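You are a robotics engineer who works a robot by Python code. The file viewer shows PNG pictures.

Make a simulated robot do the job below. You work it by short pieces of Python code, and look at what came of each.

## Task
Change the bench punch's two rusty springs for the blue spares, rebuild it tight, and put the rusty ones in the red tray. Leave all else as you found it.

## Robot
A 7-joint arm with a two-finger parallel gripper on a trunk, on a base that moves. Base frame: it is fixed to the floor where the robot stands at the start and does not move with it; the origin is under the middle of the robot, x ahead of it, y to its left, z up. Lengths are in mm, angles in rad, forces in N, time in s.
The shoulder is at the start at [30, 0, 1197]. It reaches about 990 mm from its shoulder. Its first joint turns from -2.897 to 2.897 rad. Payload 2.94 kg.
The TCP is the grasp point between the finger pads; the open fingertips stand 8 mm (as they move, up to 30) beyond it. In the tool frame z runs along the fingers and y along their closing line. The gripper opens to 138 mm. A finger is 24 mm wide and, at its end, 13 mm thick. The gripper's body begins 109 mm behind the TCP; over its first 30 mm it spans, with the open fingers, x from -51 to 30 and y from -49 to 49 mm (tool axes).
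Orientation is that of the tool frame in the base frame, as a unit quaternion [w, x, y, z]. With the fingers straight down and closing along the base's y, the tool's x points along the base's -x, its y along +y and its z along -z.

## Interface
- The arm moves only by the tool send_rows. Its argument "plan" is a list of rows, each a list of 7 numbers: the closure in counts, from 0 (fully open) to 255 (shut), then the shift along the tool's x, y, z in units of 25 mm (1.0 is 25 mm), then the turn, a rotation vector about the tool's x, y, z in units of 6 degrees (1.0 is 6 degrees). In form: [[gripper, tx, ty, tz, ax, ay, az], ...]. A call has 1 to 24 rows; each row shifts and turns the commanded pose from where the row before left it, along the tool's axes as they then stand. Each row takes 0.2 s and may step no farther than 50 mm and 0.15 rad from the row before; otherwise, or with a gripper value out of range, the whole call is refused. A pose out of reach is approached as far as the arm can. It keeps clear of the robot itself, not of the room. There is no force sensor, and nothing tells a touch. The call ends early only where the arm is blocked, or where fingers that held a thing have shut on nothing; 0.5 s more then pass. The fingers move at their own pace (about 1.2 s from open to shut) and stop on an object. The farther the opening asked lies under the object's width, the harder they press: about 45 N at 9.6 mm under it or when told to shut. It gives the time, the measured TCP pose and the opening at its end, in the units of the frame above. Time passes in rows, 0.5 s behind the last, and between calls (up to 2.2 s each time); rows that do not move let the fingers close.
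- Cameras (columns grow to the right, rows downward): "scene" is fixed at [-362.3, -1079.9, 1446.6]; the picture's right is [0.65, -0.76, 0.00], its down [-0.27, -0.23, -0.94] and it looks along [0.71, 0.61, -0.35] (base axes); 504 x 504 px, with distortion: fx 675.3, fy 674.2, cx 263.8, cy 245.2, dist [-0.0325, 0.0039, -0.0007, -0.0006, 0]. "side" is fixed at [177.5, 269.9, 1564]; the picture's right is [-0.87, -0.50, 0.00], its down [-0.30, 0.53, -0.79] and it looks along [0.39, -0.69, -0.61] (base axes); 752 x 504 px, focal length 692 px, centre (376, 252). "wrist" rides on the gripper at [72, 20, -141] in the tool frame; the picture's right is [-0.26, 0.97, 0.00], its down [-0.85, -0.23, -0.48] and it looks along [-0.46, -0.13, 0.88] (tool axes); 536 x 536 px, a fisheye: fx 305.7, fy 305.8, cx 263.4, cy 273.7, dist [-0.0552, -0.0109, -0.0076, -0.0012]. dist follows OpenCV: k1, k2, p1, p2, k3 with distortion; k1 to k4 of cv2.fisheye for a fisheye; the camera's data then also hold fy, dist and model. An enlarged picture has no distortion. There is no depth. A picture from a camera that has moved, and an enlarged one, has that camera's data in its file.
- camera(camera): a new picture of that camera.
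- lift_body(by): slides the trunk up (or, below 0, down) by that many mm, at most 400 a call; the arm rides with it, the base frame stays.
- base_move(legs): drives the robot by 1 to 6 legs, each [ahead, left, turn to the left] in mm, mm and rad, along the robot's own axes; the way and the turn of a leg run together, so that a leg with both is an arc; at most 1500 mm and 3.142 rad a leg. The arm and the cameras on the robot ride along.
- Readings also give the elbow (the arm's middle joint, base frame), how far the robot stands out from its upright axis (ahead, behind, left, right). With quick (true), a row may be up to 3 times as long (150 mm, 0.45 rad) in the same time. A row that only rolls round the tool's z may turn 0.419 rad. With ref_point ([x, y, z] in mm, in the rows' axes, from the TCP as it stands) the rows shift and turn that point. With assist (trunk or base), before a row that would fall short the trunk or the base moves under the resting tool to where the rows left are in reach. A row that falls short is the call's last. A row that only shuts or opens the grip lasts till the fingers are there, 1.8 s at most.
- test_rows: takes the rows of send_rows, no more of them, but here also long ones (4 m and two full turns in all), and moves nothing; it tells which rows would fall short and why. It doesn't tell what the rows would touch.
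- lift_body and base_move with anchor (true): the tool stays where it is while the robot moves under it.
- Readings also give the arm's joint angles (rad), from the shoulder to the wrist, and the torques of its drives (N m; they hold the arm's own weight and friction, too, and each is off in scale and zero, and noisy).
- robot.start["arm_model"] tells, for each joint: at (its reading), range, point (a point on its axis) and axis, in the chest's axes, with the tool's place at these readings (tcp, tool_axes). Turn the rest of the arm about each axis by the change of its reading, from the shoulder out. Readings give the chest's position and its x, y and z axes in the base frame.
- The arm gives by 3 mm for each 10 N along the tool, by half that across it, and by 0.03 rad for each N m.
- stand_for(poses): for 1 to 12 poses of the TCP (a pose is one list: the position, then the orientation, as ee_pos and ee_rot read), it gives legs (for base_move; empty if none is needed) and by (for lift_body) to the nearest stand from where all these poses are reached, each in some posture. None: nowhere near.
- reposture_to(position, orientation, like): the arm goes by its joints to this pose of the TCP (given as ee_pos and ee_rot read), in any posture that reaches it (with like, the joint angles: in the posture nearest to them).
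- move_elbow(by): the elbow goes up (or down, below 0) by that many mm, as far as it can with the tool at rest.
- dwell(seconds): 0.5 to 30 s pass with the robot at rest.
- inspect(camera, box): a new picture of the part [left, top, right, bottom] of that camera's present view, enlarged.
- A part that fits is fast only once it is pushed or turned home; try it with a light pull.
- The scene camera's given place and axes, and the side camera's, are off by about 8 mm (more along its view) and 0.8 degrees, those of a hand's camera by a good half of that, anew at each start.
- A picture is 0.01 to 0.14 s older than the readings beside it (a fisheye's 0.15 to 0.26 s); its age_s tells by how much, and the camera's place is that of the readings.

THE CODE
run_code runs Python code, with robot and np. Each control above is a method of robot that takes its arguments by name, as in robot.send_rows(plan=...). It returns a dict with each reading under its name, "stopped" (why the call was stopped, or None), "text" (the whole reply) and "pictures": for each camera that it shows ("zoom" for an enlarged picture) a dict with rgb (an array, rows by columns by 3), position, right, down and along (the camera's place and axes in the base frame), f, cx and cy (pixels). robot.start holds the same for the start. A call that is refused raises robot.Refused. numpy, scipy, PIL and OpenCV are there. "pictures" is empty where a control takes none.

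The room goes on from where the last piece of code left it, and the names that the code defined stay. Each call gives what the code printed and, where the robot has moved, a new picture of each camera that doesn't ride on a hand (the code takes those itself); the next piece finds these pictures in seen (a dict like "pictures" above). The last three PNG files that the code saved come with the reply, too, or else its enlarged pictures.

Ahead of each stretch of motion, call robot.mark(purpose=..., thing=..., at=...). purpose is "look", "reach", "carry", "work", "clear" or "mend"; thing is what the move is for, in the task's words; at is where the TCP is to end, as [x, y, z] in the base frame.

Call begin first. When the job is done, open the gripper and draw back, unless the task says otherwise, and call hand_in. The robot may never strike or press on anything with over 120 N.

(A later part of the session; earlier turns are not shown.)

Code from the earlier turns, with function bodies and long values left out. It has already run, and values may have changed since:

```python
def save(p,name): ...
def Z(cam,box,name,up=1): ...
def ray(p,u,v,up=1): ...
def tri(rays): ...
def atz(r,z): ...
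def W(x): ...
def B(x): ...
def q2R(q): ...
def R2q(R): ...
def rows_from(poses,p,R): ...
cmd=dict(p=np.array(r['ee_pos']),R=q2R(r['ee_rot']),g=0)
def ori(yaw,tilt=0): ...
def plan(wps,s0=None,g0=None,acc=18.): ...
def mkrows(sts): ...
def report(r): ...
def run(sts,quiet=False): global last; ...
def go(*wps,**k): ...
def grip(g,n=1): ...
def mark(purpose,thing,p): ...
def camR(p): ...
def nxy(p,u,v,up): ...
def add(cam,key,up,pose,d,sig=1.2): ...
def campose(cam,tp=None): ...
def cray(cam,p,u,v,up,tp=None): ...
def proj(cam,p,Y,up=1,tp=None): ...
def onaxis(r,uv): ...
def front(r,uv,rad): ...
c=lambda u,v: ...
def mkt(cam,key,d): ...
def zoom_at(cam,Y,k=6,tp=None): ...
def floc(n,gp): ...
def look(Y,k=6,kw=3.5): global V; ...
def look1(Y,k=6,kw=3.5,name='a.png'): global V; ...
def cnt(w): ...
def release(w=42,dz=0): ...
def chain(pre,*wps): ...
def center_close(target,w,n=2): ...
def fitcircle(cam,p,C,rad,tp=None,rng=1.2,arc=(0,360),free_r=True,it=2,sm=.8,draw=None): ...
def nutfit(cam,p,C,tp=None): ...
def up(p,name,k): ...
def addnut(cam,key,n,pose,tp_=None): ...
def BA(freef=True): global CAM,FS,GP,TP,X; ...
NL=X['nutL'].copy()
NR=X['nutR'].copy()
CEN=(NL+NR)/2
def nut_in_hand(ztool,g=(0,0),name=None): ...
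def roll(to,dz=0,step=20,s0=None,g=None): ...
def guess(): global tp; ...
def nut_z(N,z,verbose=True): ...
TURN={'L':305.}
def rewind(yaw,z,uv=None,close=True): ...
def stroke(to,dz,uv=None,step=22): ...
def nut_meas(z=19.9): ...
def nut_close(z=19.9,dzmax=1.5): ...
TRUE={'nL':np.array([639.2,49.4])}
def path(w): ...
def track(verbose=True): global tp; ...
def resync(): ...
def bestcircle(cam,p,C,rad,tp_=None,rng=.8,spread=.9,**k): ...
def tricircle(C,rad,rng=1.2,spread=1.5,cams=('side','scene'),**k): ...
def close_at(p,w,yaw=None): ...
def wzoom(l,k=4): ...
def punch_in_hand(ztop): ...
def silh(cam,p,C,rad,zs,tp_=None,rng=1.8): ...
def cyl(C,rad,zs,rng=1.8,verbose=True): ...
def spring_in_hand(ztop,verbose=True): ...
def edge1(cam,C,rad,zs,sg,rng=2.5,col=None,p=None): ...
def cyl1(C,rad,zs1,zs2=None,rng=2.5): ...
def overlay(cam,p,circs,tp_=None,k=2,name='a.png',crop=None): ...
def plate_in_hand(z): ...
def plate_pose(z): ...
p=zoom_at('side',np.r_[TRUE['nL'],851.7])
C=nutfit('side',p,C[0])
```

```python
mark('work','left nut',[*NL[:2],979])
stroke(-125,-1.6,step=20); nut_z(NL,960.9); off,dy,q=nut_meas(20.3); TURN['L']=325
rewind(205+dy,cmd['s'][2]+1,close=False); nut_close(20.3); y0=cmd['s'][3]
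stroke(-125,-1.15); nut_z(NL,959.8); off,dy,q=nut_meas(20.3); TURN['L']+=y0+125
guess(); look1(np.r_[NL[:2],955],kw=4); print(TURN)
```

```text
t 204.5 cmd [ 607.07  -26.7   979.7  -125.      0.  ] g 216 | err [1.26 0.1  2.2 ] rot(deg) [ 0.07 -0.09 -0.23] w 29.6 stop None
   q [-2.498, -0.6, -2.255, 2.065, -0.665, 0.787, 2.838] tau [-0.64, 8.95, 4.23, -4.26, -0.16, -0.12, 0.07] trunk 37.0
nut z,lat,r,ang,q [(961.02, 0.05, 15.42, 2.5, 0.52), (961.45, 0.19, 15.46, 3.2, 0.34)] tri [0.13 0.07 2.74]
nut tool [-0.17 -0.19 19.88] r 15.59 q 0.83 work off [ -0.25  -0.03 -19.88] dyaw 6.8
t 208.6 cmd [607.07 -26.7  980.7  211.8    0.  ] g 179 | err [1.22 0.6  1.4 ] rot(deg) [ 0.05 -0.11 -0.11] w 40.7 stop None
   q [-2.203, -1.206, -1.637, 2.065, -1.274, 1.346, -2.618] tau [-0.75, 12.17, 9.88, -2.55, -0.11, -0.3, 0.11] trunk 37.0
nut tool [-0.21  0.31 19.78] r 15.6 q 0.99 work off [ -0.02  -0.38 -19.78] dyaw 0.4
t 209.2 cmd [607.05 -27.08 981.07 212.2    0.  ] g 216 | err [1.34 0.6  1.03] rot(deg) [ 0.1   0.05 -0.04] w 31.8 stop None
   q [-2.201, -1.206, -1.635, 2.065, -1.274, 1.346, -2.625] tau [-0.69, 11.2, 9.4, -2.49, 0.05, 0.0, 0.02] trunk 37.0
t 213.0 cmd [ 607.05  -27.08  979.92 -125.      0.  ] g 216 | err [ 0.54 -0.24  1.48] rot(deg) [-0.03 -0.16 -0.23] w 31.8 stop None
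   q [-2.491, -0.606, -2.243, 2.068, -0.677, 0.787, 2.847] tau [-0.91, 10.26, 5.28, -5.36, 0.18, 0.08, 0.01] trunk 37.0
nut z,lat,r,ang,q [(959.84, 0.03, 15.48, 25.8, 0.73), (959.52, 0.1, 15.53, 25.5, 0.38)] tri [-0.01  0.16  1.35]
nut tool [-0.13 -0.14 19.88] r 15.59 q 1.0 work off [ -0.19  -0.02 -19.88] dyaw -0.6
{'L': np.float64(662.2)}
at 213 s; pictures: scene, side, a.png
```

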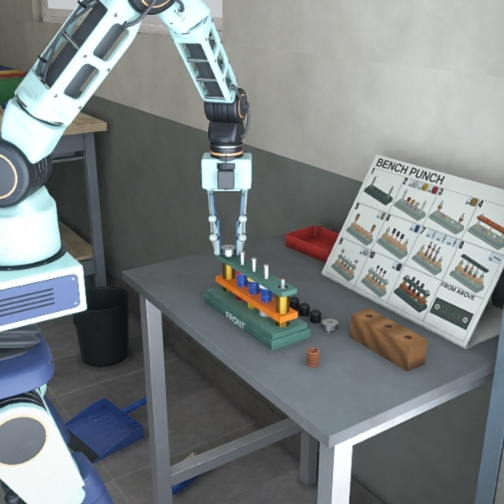

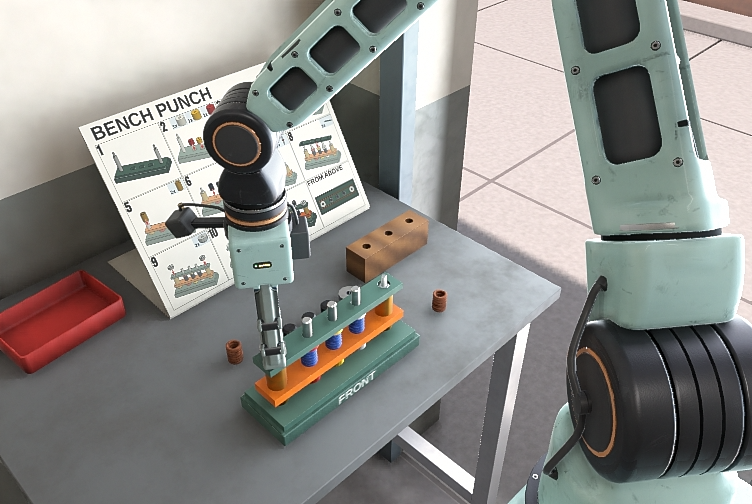

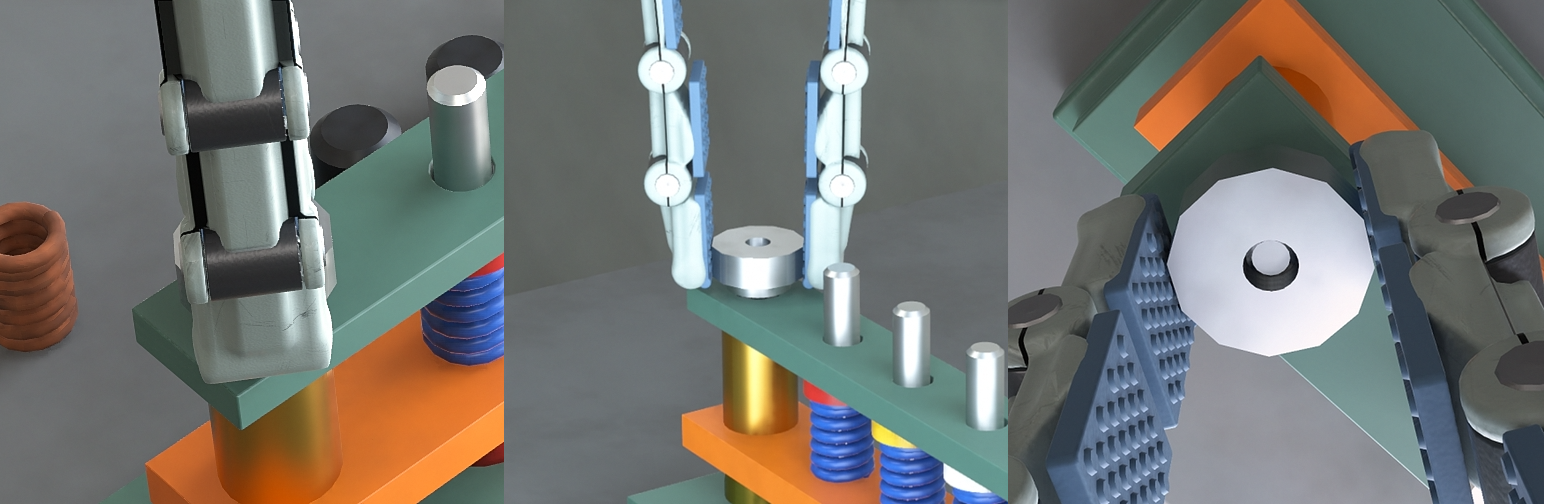

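```python
rewind(205+dy,cmd['s'][2],close=False); nut_close(20.3); y0=cmd['s'][3]
stroke(-125,-1.15); nut_z(NL,958.7); off,dy,q=nut_meas(20.3); TURN['L']+=y0+125
rewind(205+dy,cmd['s'][2],close=False); nut_close(20.3); y0=cmd['s'][3]
stroke(y0-75,-.25,step=12); TURN['L']+=75; nut_z(NL,958.4); nut_meas(20.3)
guess(); look1(np.r_[NL[:2],955],kw=4); print(TURN)
```

```text
t 217.0 cmd [607.05 -27.08 979.92 204.4    0.  ] g 179 | err [-0.53  1.02 -0.32] rot(deg) [ 0.04 -0.11  0.03] w 40.6 stop None
   q [-2.203, -1.189, -1.651, 2.07, -1.269, 1.323, -2.492] tau [-1.05, 12.07, 9.81, -2.37, -0.18, -0.23, 0.1] trunk 37.0
nut tool [ 0.35  0.59 19.57] r 15.62 q 1.0 work off [  0.56  -0.39 -19.57] dyaw 5.3
t 217.5 cmd [607.61 -27.47 980.43 209.7    0.  ] g 216 | err [-1.67  0.84  1.87] rot(deg) [-0.08 -0.41  0.03] w 29.5 stop None
   q [-2.201, -1.196, -1.644, 2.068, -1.272, 1.333, -2.585] tau [-0.51, 12.09, 9.35, -2.01, -0.26, -0.06, 0.13] trunk 37.0
t 221.3 cmd [ 607.61  -27.47  979.28 -125.      0.  ] g 216 | err [-0.8   1.08  1.32] rot(deg) [ 0.09  0.07 -0.34] w 29.5 stop None
   q [-2.494, -0.607, -2.25, 2.065, -0.674, 0.789, 2.845] tau [-0.05, 10.97, 3.55, -5.88, -0.47, -0.41, 0.09] trunk 37.0
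nut z,lat,r,ang,q [(958.66, -0.03, 15.49, 18.0, 0.5), (957.11, -0.05, 15.75, 23.4, 0.33)] tri [-0.23  0.28 -0.19]
nut tool [-0.44 -0.2  20.62] r 15.52 q 0.83 work off [ -0.42  -0.25 -20.62] dyaw -7.6
t 225.6 cmd [607.61 -27.47 979.28 197.4    0.  ] g 179 | err [-1.02  0.39  1.72] rot(deg) [ 0.25 -0.05 -0.31] w 41.1 stop None
   q [-2.199, -1.182, -1.656, 2.068, -1.262, 1.312, -2.374] tau [-0.4, 11.95, 9.66, -2.82, -0.13, -0.21, 0.11] trunk 37.0
nut tool [-0.2  -0.22 19.67] r 15.61 q 1.0 work off [ -0.25   0.15 -19.67] dyaw 0.8
t 226.2 cmd [607.36 -27.32 979.72 198.2    0.  ] g 216 | err [0.06 0.99 1.18] rot(deg) [ 0.25 -0.04 -0.2 ] w 30.8 stop None
   q [-2.201, -1.183, -1.656, 2.068, -1.262, 1.316, -2.388] tau [-0.77, 11.95, 10.24, -2.93, -0.41, -0.25, 0.1] trunk 37.0
t 228.2 cmd [607.36 -27.32 979.47 123.2    0.  ] g 216 | err [-0.39  0.76  0.33] rot(deg) [ 0.    0.   -0.13] w 29.8 stop None
   q [-2.234, -1.005, -1.785, 2.065, -1.131, 1.145, -1.152] tau [-0.27, 10.74, 9.32, -3.66, 0.21, -0.33, -0.01] trunk 37.0
nut z,lat,r,ang,q [(958.45, -0.15, 15.29, 9.1, 0.32), (958.19, 0.11, 15.52, 9.8, 0.67)] tri [ 0.13  0.09 -0.08]
nut tool [-0.94 -0.04 20.41] r 15.54 q 0.87 work off [ -0.48   0.81 -20.41] dyaw 4.5
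{'L': np.float64(1071.9)}
at 228 s; pictures: scene, side, a.png
```

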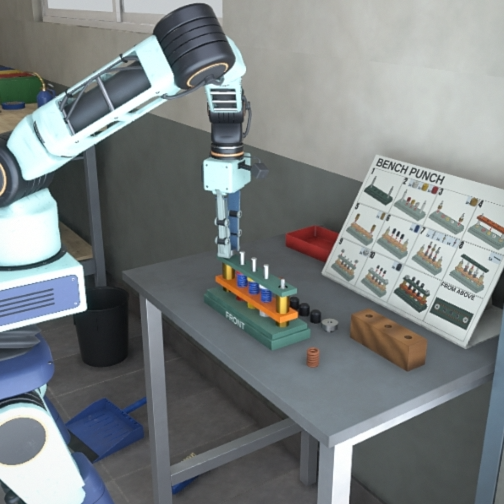

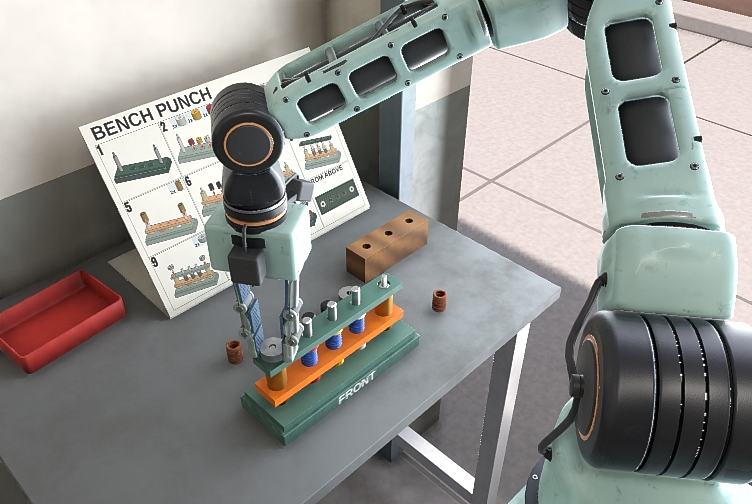

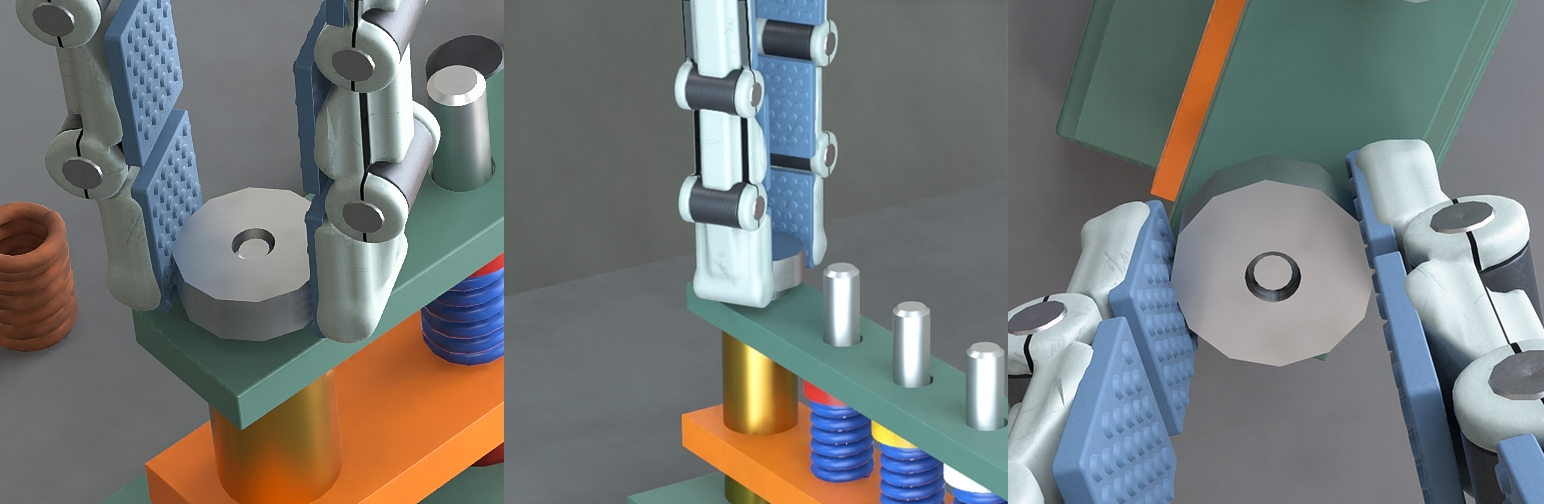

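```python
def tighten_step(deg,N):
    s=cmd['s'].copy(); n=max(2,int(np.ceil(deg/6))); rows=[]
    for i in range(n):
        t=s.copy(); t[3]-=deg*(i+1)/n; rows.append((t,cmd['g']))
    run(rows); a=nut_z(N,958.3); b=nut_meas(20.3); return a,b
tighten_step(24,NL); guess(); look1(np.r_[NL[:2],955],kw=4)
```

```text
t 229.3 cmd [607.36 -27.32 979.47  99.2    0.  ] g 216 | err [-0.78  0.66  0.33] rot(deg) [ 0.03 -0.16 -0.11] w 29.8 stop None
   q [-2.251, -0.941, -1.836, 2.066, -1.08, 1.086, -0.766] tau [-1.92, 11.14, 8.81, -3.43, 0.64, -0.73, 0.16] trunk 37.0
nut z,lat,r,ang,q [(958.37, 0.11, 15.43, 16.5, 0.38), (958.11, 0.17, 15.46, 16.2, 0.5)] tri [-0.02  0.22 -0.1 ]
nut tool [-1.22 -0.21 20.41] r 15.54 q 0.8 work off [  0.01   1.24 -20.41] dyaw 6.5
at 229 s; pictures: scene, side, a.png
```

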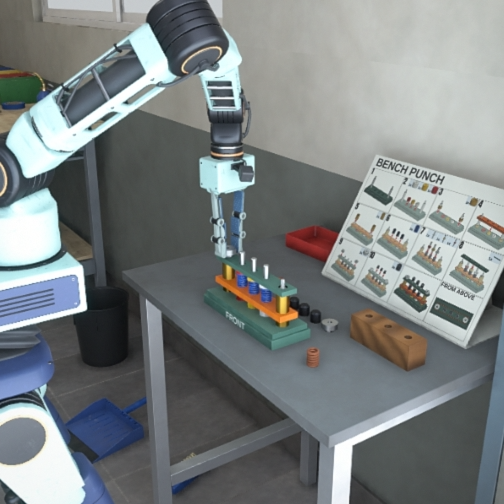

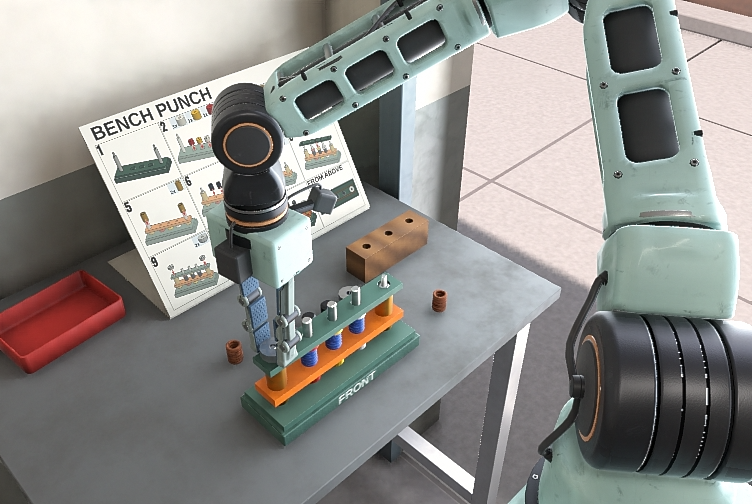

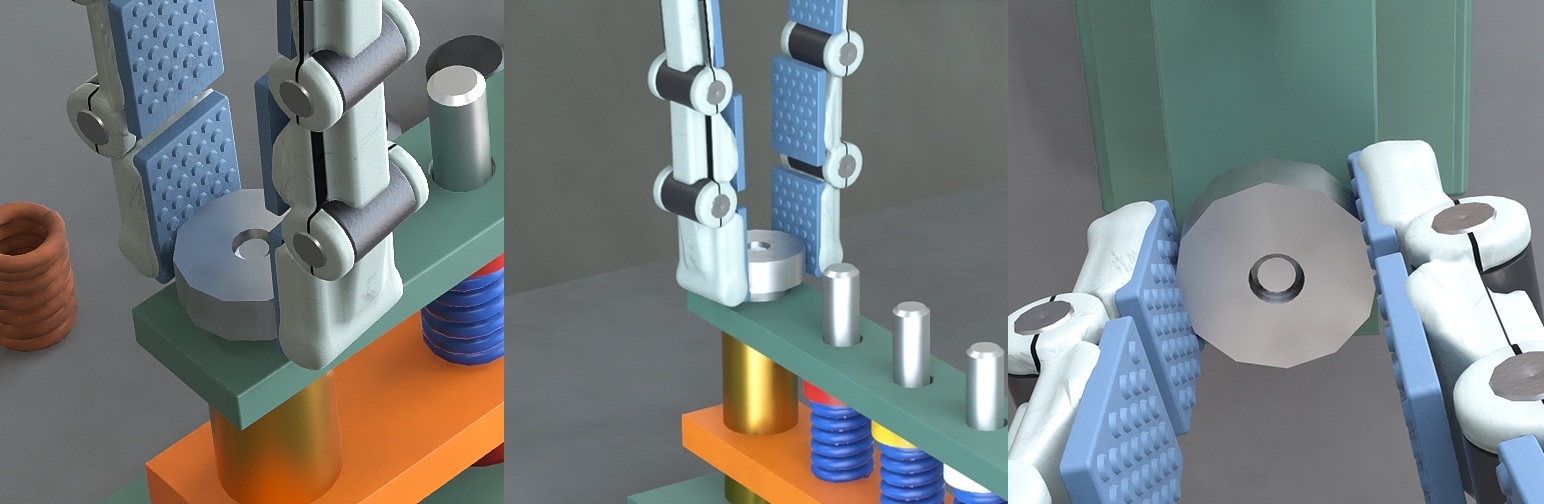

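```python
tighten_step(16,NL); guess(); look1(np.r_[NL[:2],955],kw=4)
```

```text
t 230.2 cmd [607.36 -27.32 979.47  83.2    0.  ] g 216 | err [-0.86  0.95  0.03] rot(deg) [-0.16 -0.01  0.2 ] w 29.8 stop None
   q [-2.267, -0.899, -1.873, 2.066, -1.045, 1.047, -0.515] tau [-1.52, 10.73, 8.46, -4.61, 0.32, -0.82, 0.34] trunk 37.0
nut z,lat,r,ang,q [(958.33, -0.08, 15.35, 1.1, 0.4), (957.96, 0.44, 15.18, 0.7, 0.48)] tri [ 0.26  0.39 -0.3 ]
nut tool [-1.2  -0.2  20.41] r 15.54 q 0.79 work off [  0.34   1.16 -20.41] dyaw 6.6
at 230 s; pictures: scene, side, a.png
```

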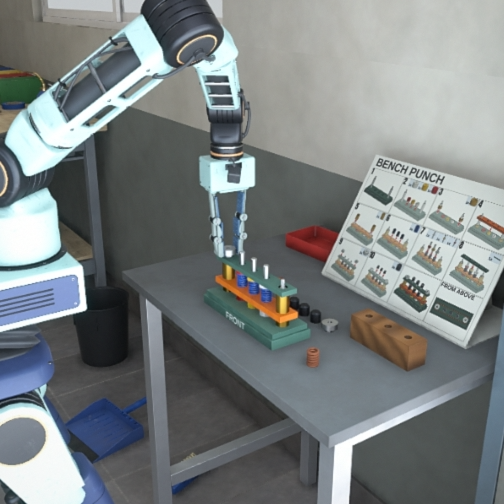

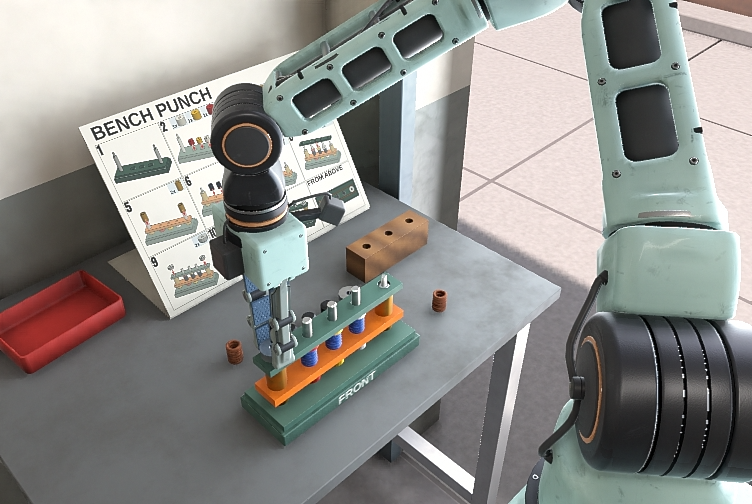

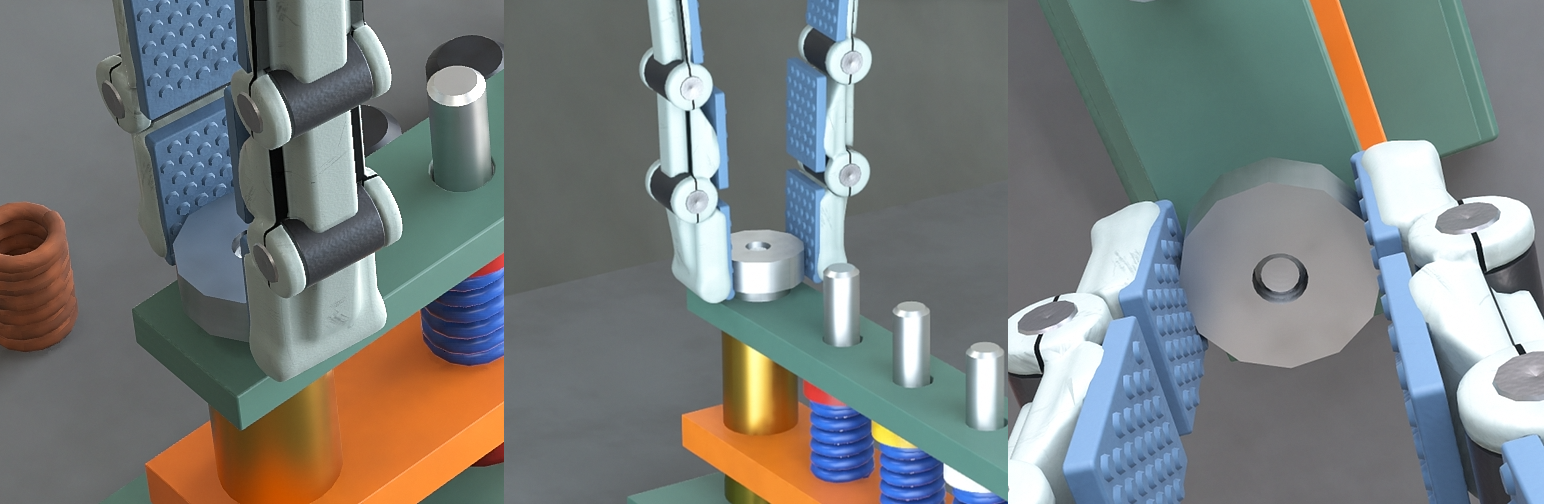

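```python
tighten_step(18,NL); guess(); look1(np.r_[NL[:2],955],kw=4)
```

```text
t 231.2 cmd [607.36 -27.32 979.47  65.2    0.  ] g 216 | err [-0.96  1.33  0.03] rot(deg) [-0.03 -0.32  0.88] w 29.8 stop None
   q [-2.286, -0.853, -1.915, 2.07, -1.002, 1.0, -0.241] tau [-0.6, 10.64, 8.94, -5.32, 0.35, -1.29, 0.75] trunk 37.0
nut z,lat,r,ang,q [(958.28, 0.03, 15.47, 14.8, 0.56), (958.03, -0.08, 15.64, 14.4, 0.43)] tri [-0.11  0.   -0.15]
nut tool [-0.83 -0.22 20.3 ] r 15.55 q 0.76 work off [  0.55   0.67 -20.3 ] dyaw 8.0
at 231 s; pictures: scene, side, a.png
```

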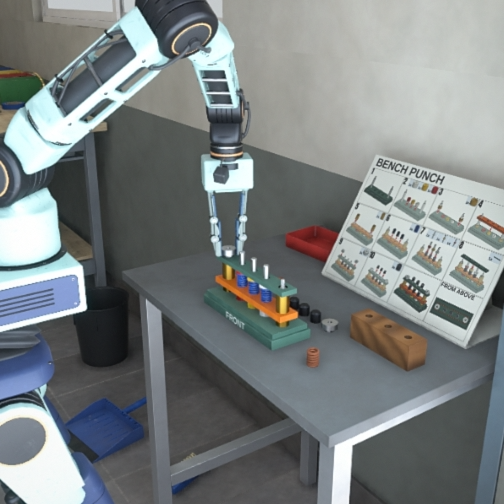

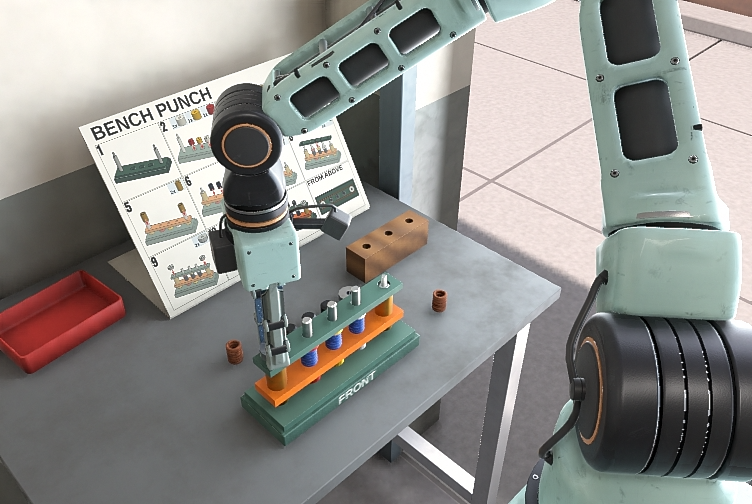

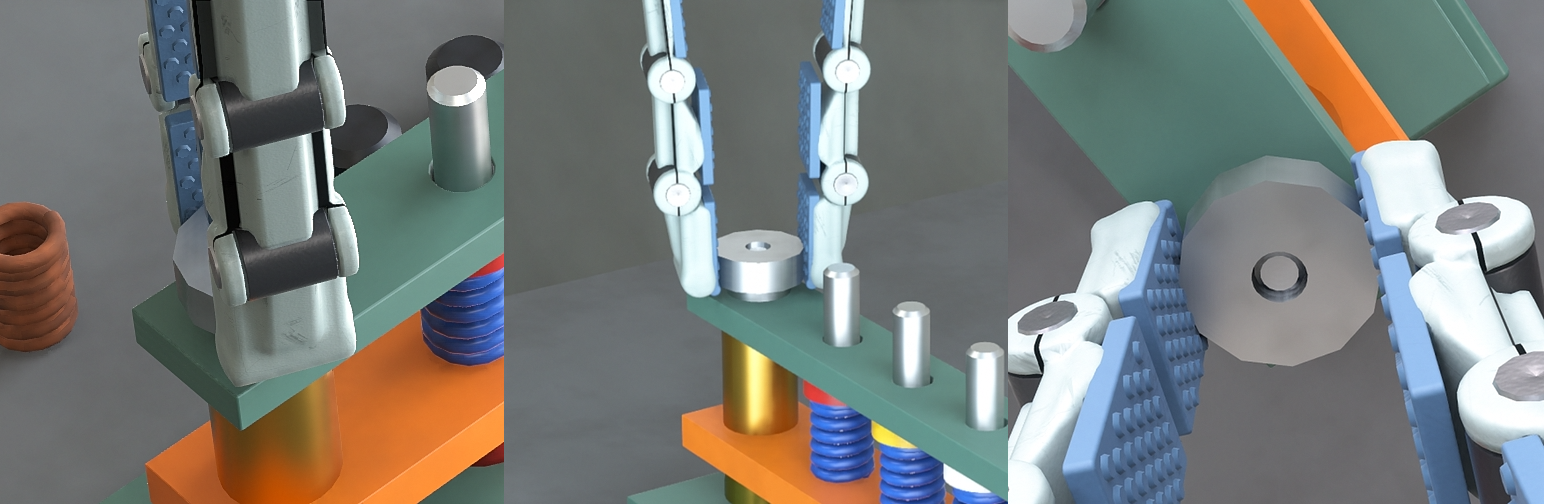

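```python
tighten_step(8,NL); guess(); look1(np.r_[NL[:2],955],kw=4)
print(tricircle([*NR[:2],956.7],3.0,spread=.6,rng=.7))
p=zoom_at('side',np.r_[TRUE['nR'],851.7]); C=nutfit('side',p,[704.6,-239.8,851.5]); C=nutfit('side',p,C[0]); print(C)
```

```text
t 231.8 cmd [607.36 -27.32 979.47  57.2    0.  ] g 216 | err [-1.    0.7   0.73] rot(deg) [ 0.04 -0.25  1.48] w 30.2 stop None
   q [-2.297, -0.833, -1.934, 2.07, -0.983, 0.984, -0.127] tau [-0.56, 11.09, 7.4, -4.86, 0.67, -0.3, 0.73] trunk 37.0
nut z,lat,r,ang,q [(958.26, -0.01, 15.5, 10.3, 0.58), (958.06, -0.27, 15.81, 9.4, 0.38)] tri [-0.18 -0.17 -0.11]
nut tool [-0.73 -0.25 20.51] r 15.53 q 0.76 work off [  0.6    0.48 -20.51] dyaw 9.0
((array([ 607.71, -217.  ,  956.84]), [0.02, 0.02]), [(2.98, 0.92), (2.98, 0.68)])
(array([ 704.46, -239.81,  851.5 ]), np.float64(15.55), np.float64(7.2), 0.53)
at 232 s; pictures: scene, side, a.png
```

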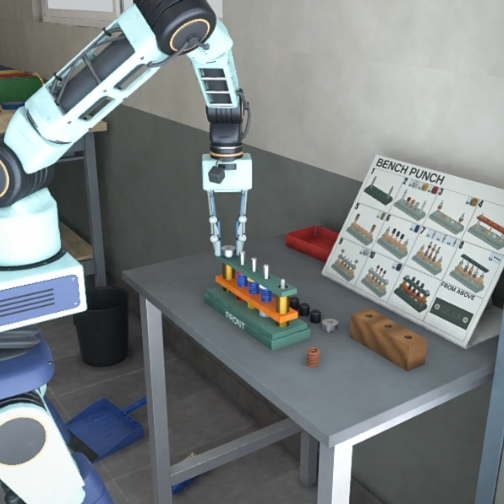

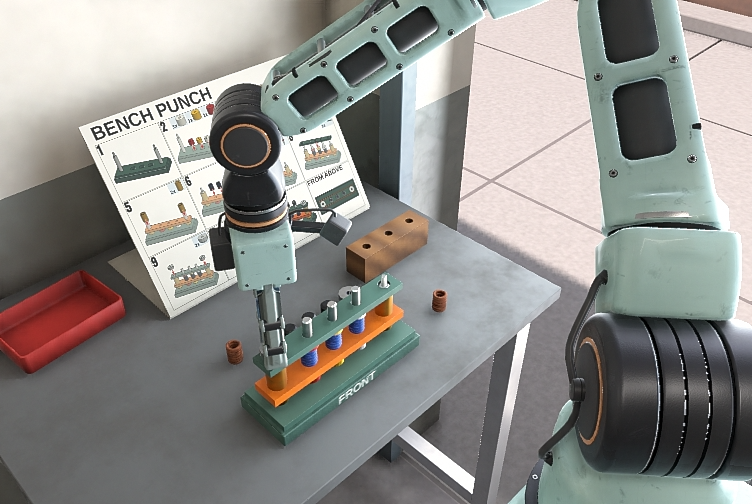

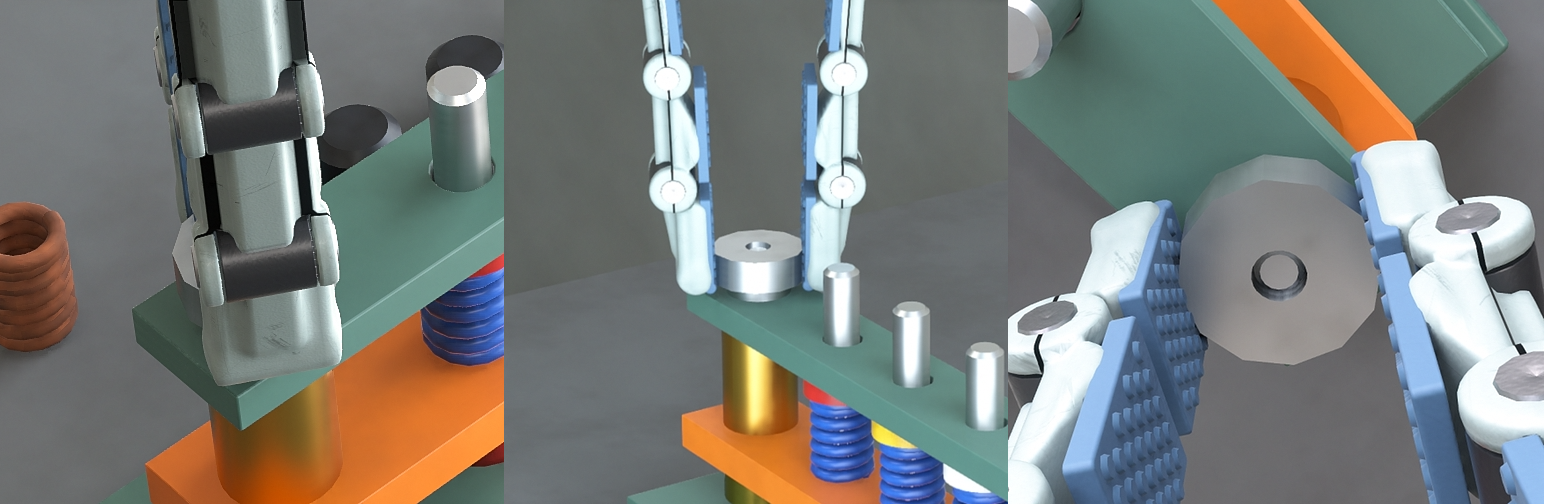

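```python
s=cmd['s'].copy(); rows=[]
for i in(1,2,3):
    t=s.copy(); t[3]-=3*i; rows.append((t,cmd['g']))
run(rows); nut_z(NL,958.3); nut_meas(20.3); guess(); look1(np.r_[NL[:2],955],kw=4)
print(tricircle([*NR[:2],956.7],3.0,spread=.6,rng=.7))
```

```text
t 232.6 cmd [607.36 -27.32 979.47  48.2    0.  ] g 216 | err [-0.08  0.74  0.43] rot(deg) [-0.1  -0.06  1.02] w 31.3 stop None
   q [-2.313, -0.81, -1.96, 2.066, -0.956, 0.962, 0.019] tau [0.22, 11.02, 6.61, -4.61, 0.48, -0.23, 0.76] trunk 37.0
nut z,lat,r,ang,q [(958.28, -0.0, 15.5, 8.6, 0.62), (957.95, -0.21, 15.17, 8.7, 0.33)] tri [-0.17 -0.09 -0.15]
nut tool [ 0.18 -0.23 20.41] r 15.54 q 0.81 work off [  0.05  -0.29 -20.41] dyaw -14.0
((array([ 607.73, -217.03,  956.78]), [0.06, 0.06]), [(2.97, 0.93), (3.11, 0.71)])
at 233 s; pictures: scene, side, a.png
```

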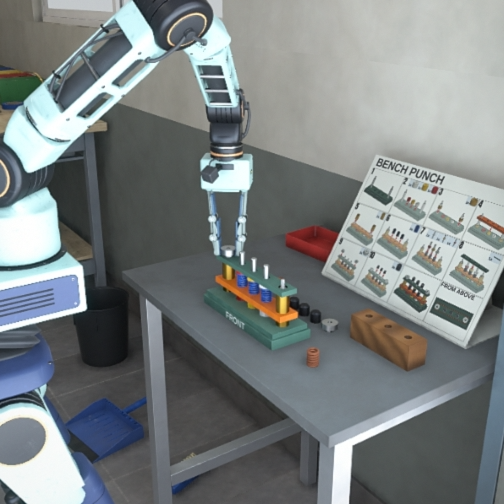

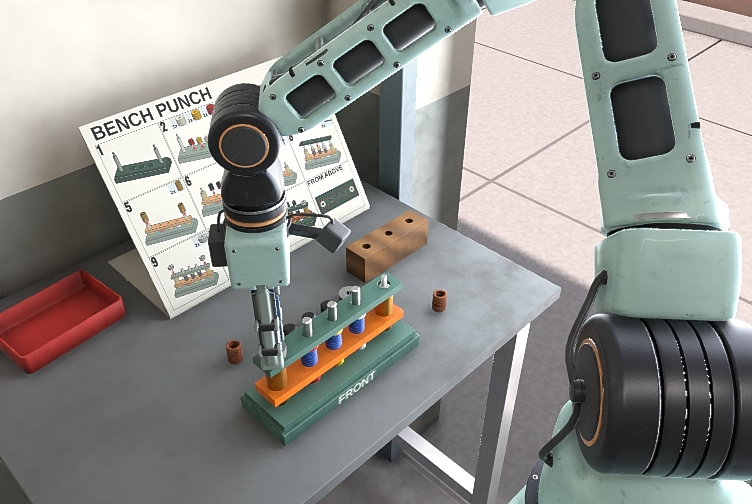

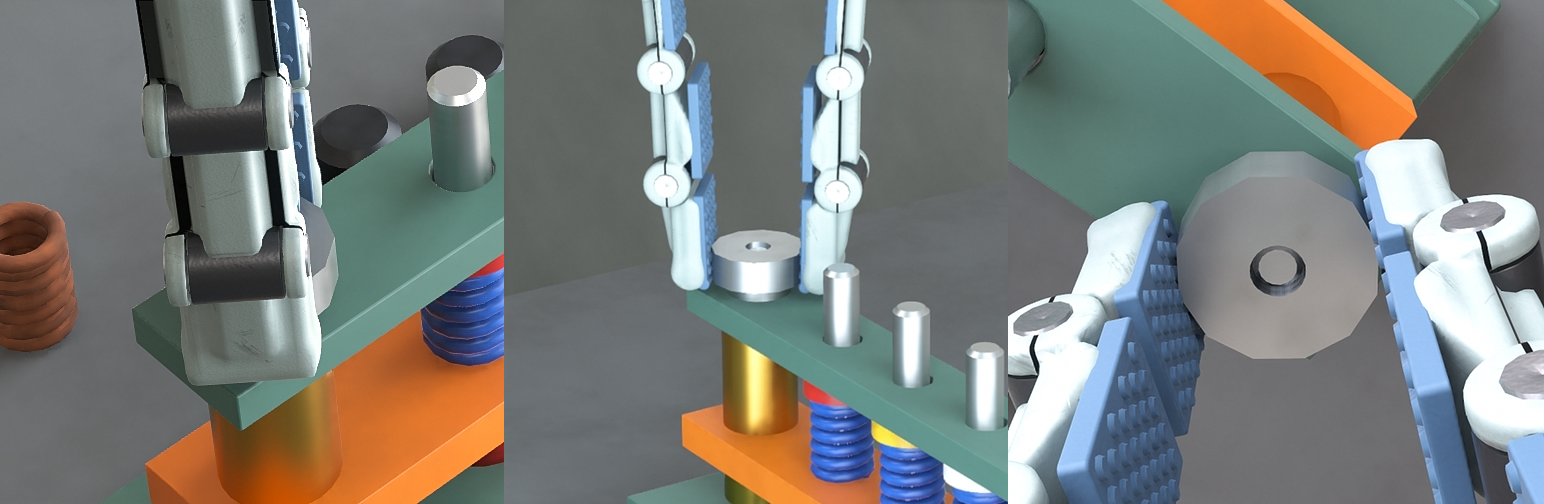

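```python
mark('reach','right nut',[704.5,-239.8,872])
run(chain(release(44),dict(z=995,v=22),dict(z=1025,yaw=55,r=18),dict(p=[690,-150,1020],yaw=85,r=50),dict(p=[705.2,-239.6,975],yaw=97,r=40),dict(z=886),dict(z=871.5,v=10)))
nut_z(NL,958.3)
nut_close(20.3)
mark('carry','right nut',[*NR[:2],996])
go(dict(d=[0,0,30],v=20),dict(z=1020,yaw=150,r=30),dict(p=[NR[0]+.8,NR[1]+.3,1014],yaw=195,r=12),dict(z=995.5,v=8))
nut_meas(20.3); nut_z(NR,975.3); guess(); look1(np.r_[NR[:2],962],kw=3)
```

```text
t 236.1 cmd [ 705.2 -239.6  871.5   97.     0. ] g 174 | err [-0.55  0.76  0.6 ] rot(deg) [ 0.16 -0.38 -0.35] w 44.2 stop None
   q [-2.124, -1.276, -2.037, 1.585, -1.25, 1.115, -1.265] tau [-0.09, 16.64, 9.26, -2.55, -0.08, -0.21, 0.12] trunk 37.0
nut z,lat,r,ang,q [(958.26, 0.0, 15.54, 8.2, 0.8), (958.04, 0.11, 15.53, 8.3, 0.92)] tri [ 0.03  0.13 -0.22]
nut tool [-0.17 -0.83 18.53] r 15.72 q 1.0 work off [  0.8    0.27 -18.53] dyaw 0.7
t 236.7 cmd [ 706.   -239.33  872.55   97.7     0.  ] g 216 | err [-0.02  0.54 -0.05] rot(deg) [ 0.06 -0.32 -0.15] w 31.0 stop None
   q [-2.126, -1.276, -2.033, 1.581, -1.248, 1.119, -1.281] tau [-0.02, 17.02, 9.16, -2.24, -0.14, -0.06, -0.03] trunk 37.0
t 240.6 cmd [ 608.52 -216.71  995.5   195.      0.  ] g 216 | err [-0.08  0.76 -0.4 ] rot(deg) [-0.11 -0.03 -0.55] w 31.0 stop None
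   q [-1.81, -1.183, -1.646, 1.963, -1.237, 1.361, -2.817] tau [0.18, 12.8, 10.61, -2.87, -0.07, -0.23, 0.08] trunk 37.0
nut tool [-0.52 -0.25 20.41] r 15.54 q 0.8 work off [ -0.57   0.11 -20.41] dyaw 1.2
nut z,lat,r,ang,q [(973.95, 1.1, 15.51, 16.6, 0.4), (973.45, -0.78, 15.55, 15.9, 0.46)] tri [-1.24  0.15 15.85]
at 241 s; pictures: scene, side, a.png
```

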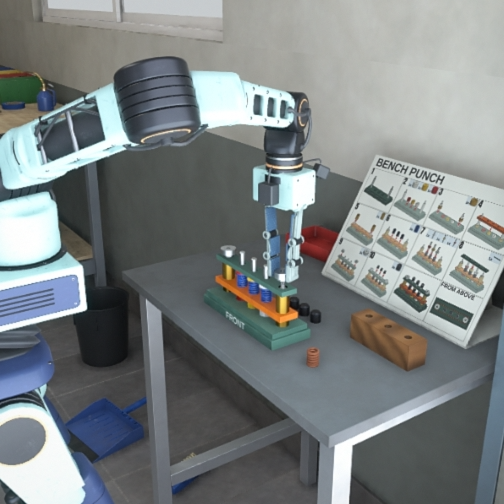

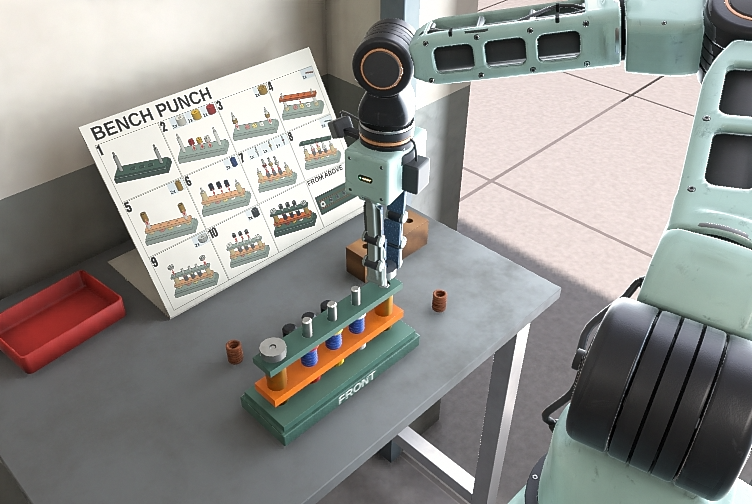

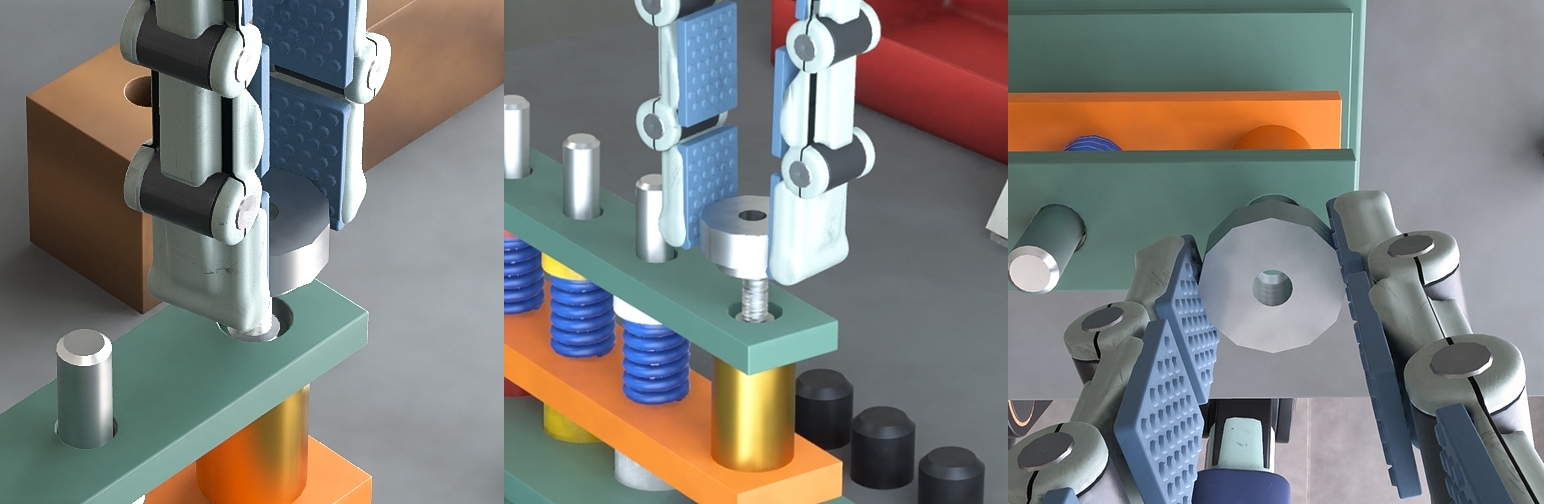

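```python
mark('carry','right nut',[*NR[:2],982])
run(chain(plan([dict(d=[1.2,-.15,-.4],v=1.3)]),dict(d=[0,0,-3],v=1.5),dict(d=[0,0,-10],v=3)))
nut_meas(20.3); nut_z(NR,962); guess(); look1(np.r_[NR[:2],955],kw=4)
```

```text
t 242.1 cmd [ 609.72 -216.86  982.1   195.      0.  ] g 216 | err [-0.2  -0.76  1.9 ] rot(deg) [-0.14  0.08 -0.55] w 30.7 stop None
   q [-1.82, -1.215, -1.662, 1.963, -1.271, 1.36, -2.805] tau [-1.49, 11.63, 9.25, -1.89, -0.39, -0.75, 0.13] trunk 37.0
nut tool [-0.47 -0.24 20.3 ] r 15.55 q 0.81 work off [ -0.51   0.11 -20.3 ] dyaw 1.2
nut z,lat,r,ang,q [(962.03, -0.08, 15.49, 21.2, 0.41), (962.21, -0.06, 15.47, 16.3, 0.45)] tri [ 0.02 -0.13  3.72]
at 242 s; pictures: scene, side, a.png
```

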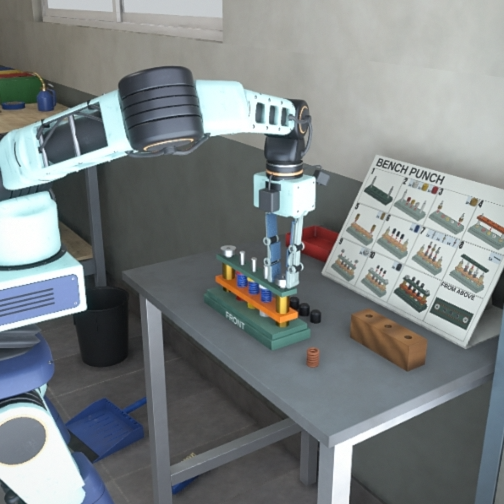

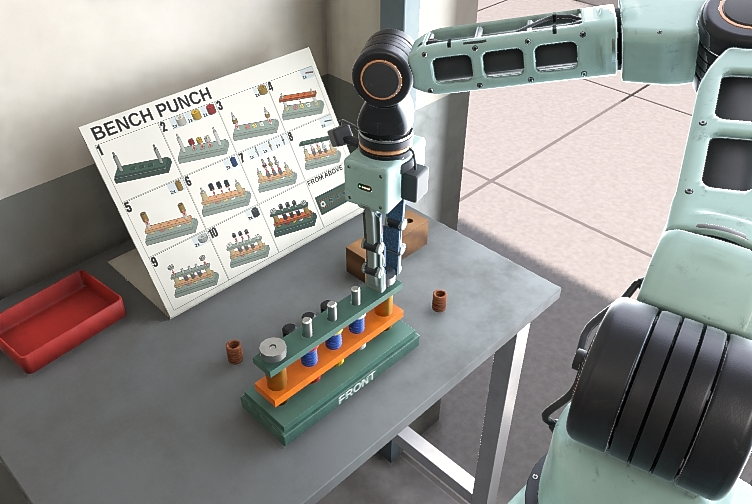

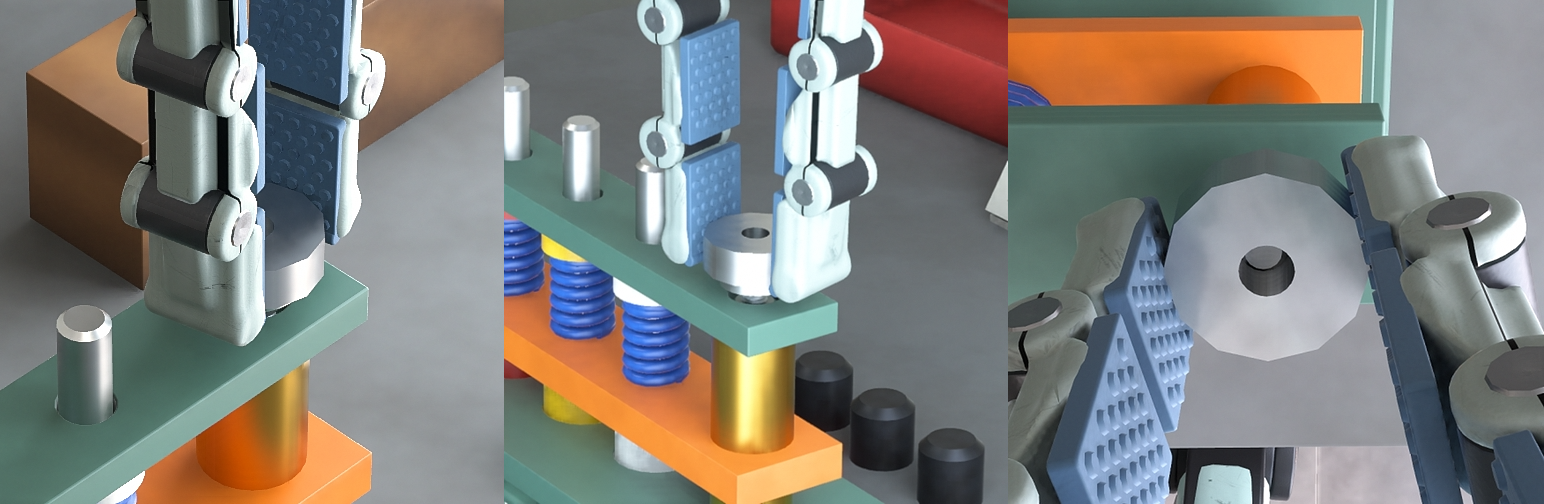

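```python
mark('work','right nut',[*NR[:2],979])
net=0; a0=196.2
stroke(-135,-1.2,uv=cmd['s'][:2]-[.5,0],step=20); nut_z(NR,960.9); off,dy,q=nut_meas(20.3); net+=a0-(-135+dy)
for i in range(2):
    rewind(195+np.clip(dy,-8,5),cmd['s'][2]+(.8 if i==0 else 0),close=False); nut_close(20.3); a0=cmd['s'][3]; net+=(195+dy)-a0
    stroke(-135,-1.15); nut_z(NR,959.8-1.1*i); off,dy,q=nut_meas(20.3); net+=a0-(-135+dy); print('net',net)
guess(); look1(np.r_[NR[:2],955],kw=4)
```

```text
t 246.1 cmd [ 609.22 -216.86  980.9  -135.      0.  ] g 216 | err [-0.14 -0.68  0.9 ] rot(deg) [ 0.16 -0.04 -0.2 ] w 30.0 stop None
   q [-2.126, -0.639, -2.307, 1.963, -0.642, 0.826, 2.539] tau [0.09, 11.49, 4.44, -4.4, -0.24, -0.04, 0.07] trunk 37.0
nut z,lat,r,ang,q [(960.87, -0.04, 15.43, 23.6, 0.52), (960.56, 0.14, 15.69, 14.7, 0.28)] tri [0.09 0.16 2.34]
nut tool [-1.11 -0.18 20.09] r 15.57 q 0.81 work off [ -0.91  -0.66 -20.09] dyaw 6.5
t 250.1 cmd [ 609.22 -216.86  981.7   200.      0.  ] g 179 | err [-0.48 -0.97  0.1 ] rot(deg) [ 0.25 -0.04 -0.05] w 41.0 stop None
   q [-1.813, -1.248, -1.642, 1.965, -1.293, 1.381, -2.894] tau [-0.32, 12.17, 10.33, -2.16, -0.11, -0.11, 0.09] trunk 37.0
nut tool [-0.31  0.29 19.99] r 15.58 q 1.0 work off [ -0.19  -0.38 -19.99] dyaw 6.4
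t 250.6 cmd [ 609.03 -217.24  981.92  206.4     0.  ] g 216 | err [-1.08  0.02  1.18] rot(deg) [ 0.19 -0.17 -0.36] w 32.0 stop None
   q [-1.812, -1.255, -1.635, 1.965, -1.297, 1.389, -2.998] tau [-0.72, 12.02, 10.15, -2.32, 0.05, -0.07, -0.03] trunk 37.0
t 254.3 cmd [ 609.03 -217.24  980.77 -135.      0.  ] g 216 | err [0.45 1.27 1.03] rot(deg) [-0.04 -0.16 -0.42] w 32.0 stop None
   q [-2.11, -0.649, -2.286, 1.967, -0.665, 0.829, 2.557] tau [0.66, 12.44, 3.58, -4.8, -0.3, 0.34, 0.07] trunk 37.0
nut z,lat,r,ang,q [(959.71, -0.03, 15.43, 11.2, 0.65), (959.76, -0.13, 15.58, 12.8, 0.33)] tri [-0.06 -0.11  1.38]
nut tool [-0.3  -0.16 20.2 ] r 15.56 q 0.98 work off [ -0.33  -0.1  -20.2 ] dyaw -4.3
net 665.5
t 258.5 cmd [ 609.03 -217.24  980.77  190.7     0.  ] g 179 | err [-1.66 -0.14  0.03] rot(deg) [ 0.16 -0.2  -0.49] w 40.7 stop None
   q [-1.812, -1.241, -1.651, 1.967, -1.292, 1.372, -2.726] tau [-0.53, 12.46, 10.0, -2.52, -0.11, -0.25, 0.08] trunk 37.0
nut tool [ 0.11 -0.93 19.36] r 15.64 q 0.99 work off [ -0.06   0.93 -19.36] dyaw -0.2
t 259.6 cmd [ 608.97 -216.31  981.43  190.5     0.  ] g 216 | err [-0.92 -0.89  0.17] rot(deg) [ 0.05 -0.22  0.05] w 30.7 stop None
   q [-1.813, -1.239, -1.649, 1.969, -1.29, 1.372, -2.726] tau [-1.89, 13.94, 12.83, -3.22, 0.26, -0.61, 0.13] trunk 37.0
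t 263.2 cmd [ 608.97 -216.31  980.28 -135.      0.  ] g 216 | err [-0.4  -0.12 -0.58] rot(deg) [-0.04 -0.16 -0.31] w 30.7 stop None
   q [-2.112, -0.653, -2.286, 1.97, -0.675, 0.826, 2.567] tau [-1.76, 12.68, 6.86, -5.0, 0.8, -0.2, 0.1] trunk 37.0
nut z,lat,r,ang,q [(958.63, 0.04, 15.5, 14.3, 0.58), (958.87, -0.13, 15.52, 15.5, 0.33)] tri [-0.09 -0.14  0.39]
nut tool [-0.04 -0.14 19.99] r 15.58 q 0.88 work off [ -0.13   0.07 -19.99] dyaw -1.6
net 992.8
at 263 s; pictures: scene, side, a.png
```

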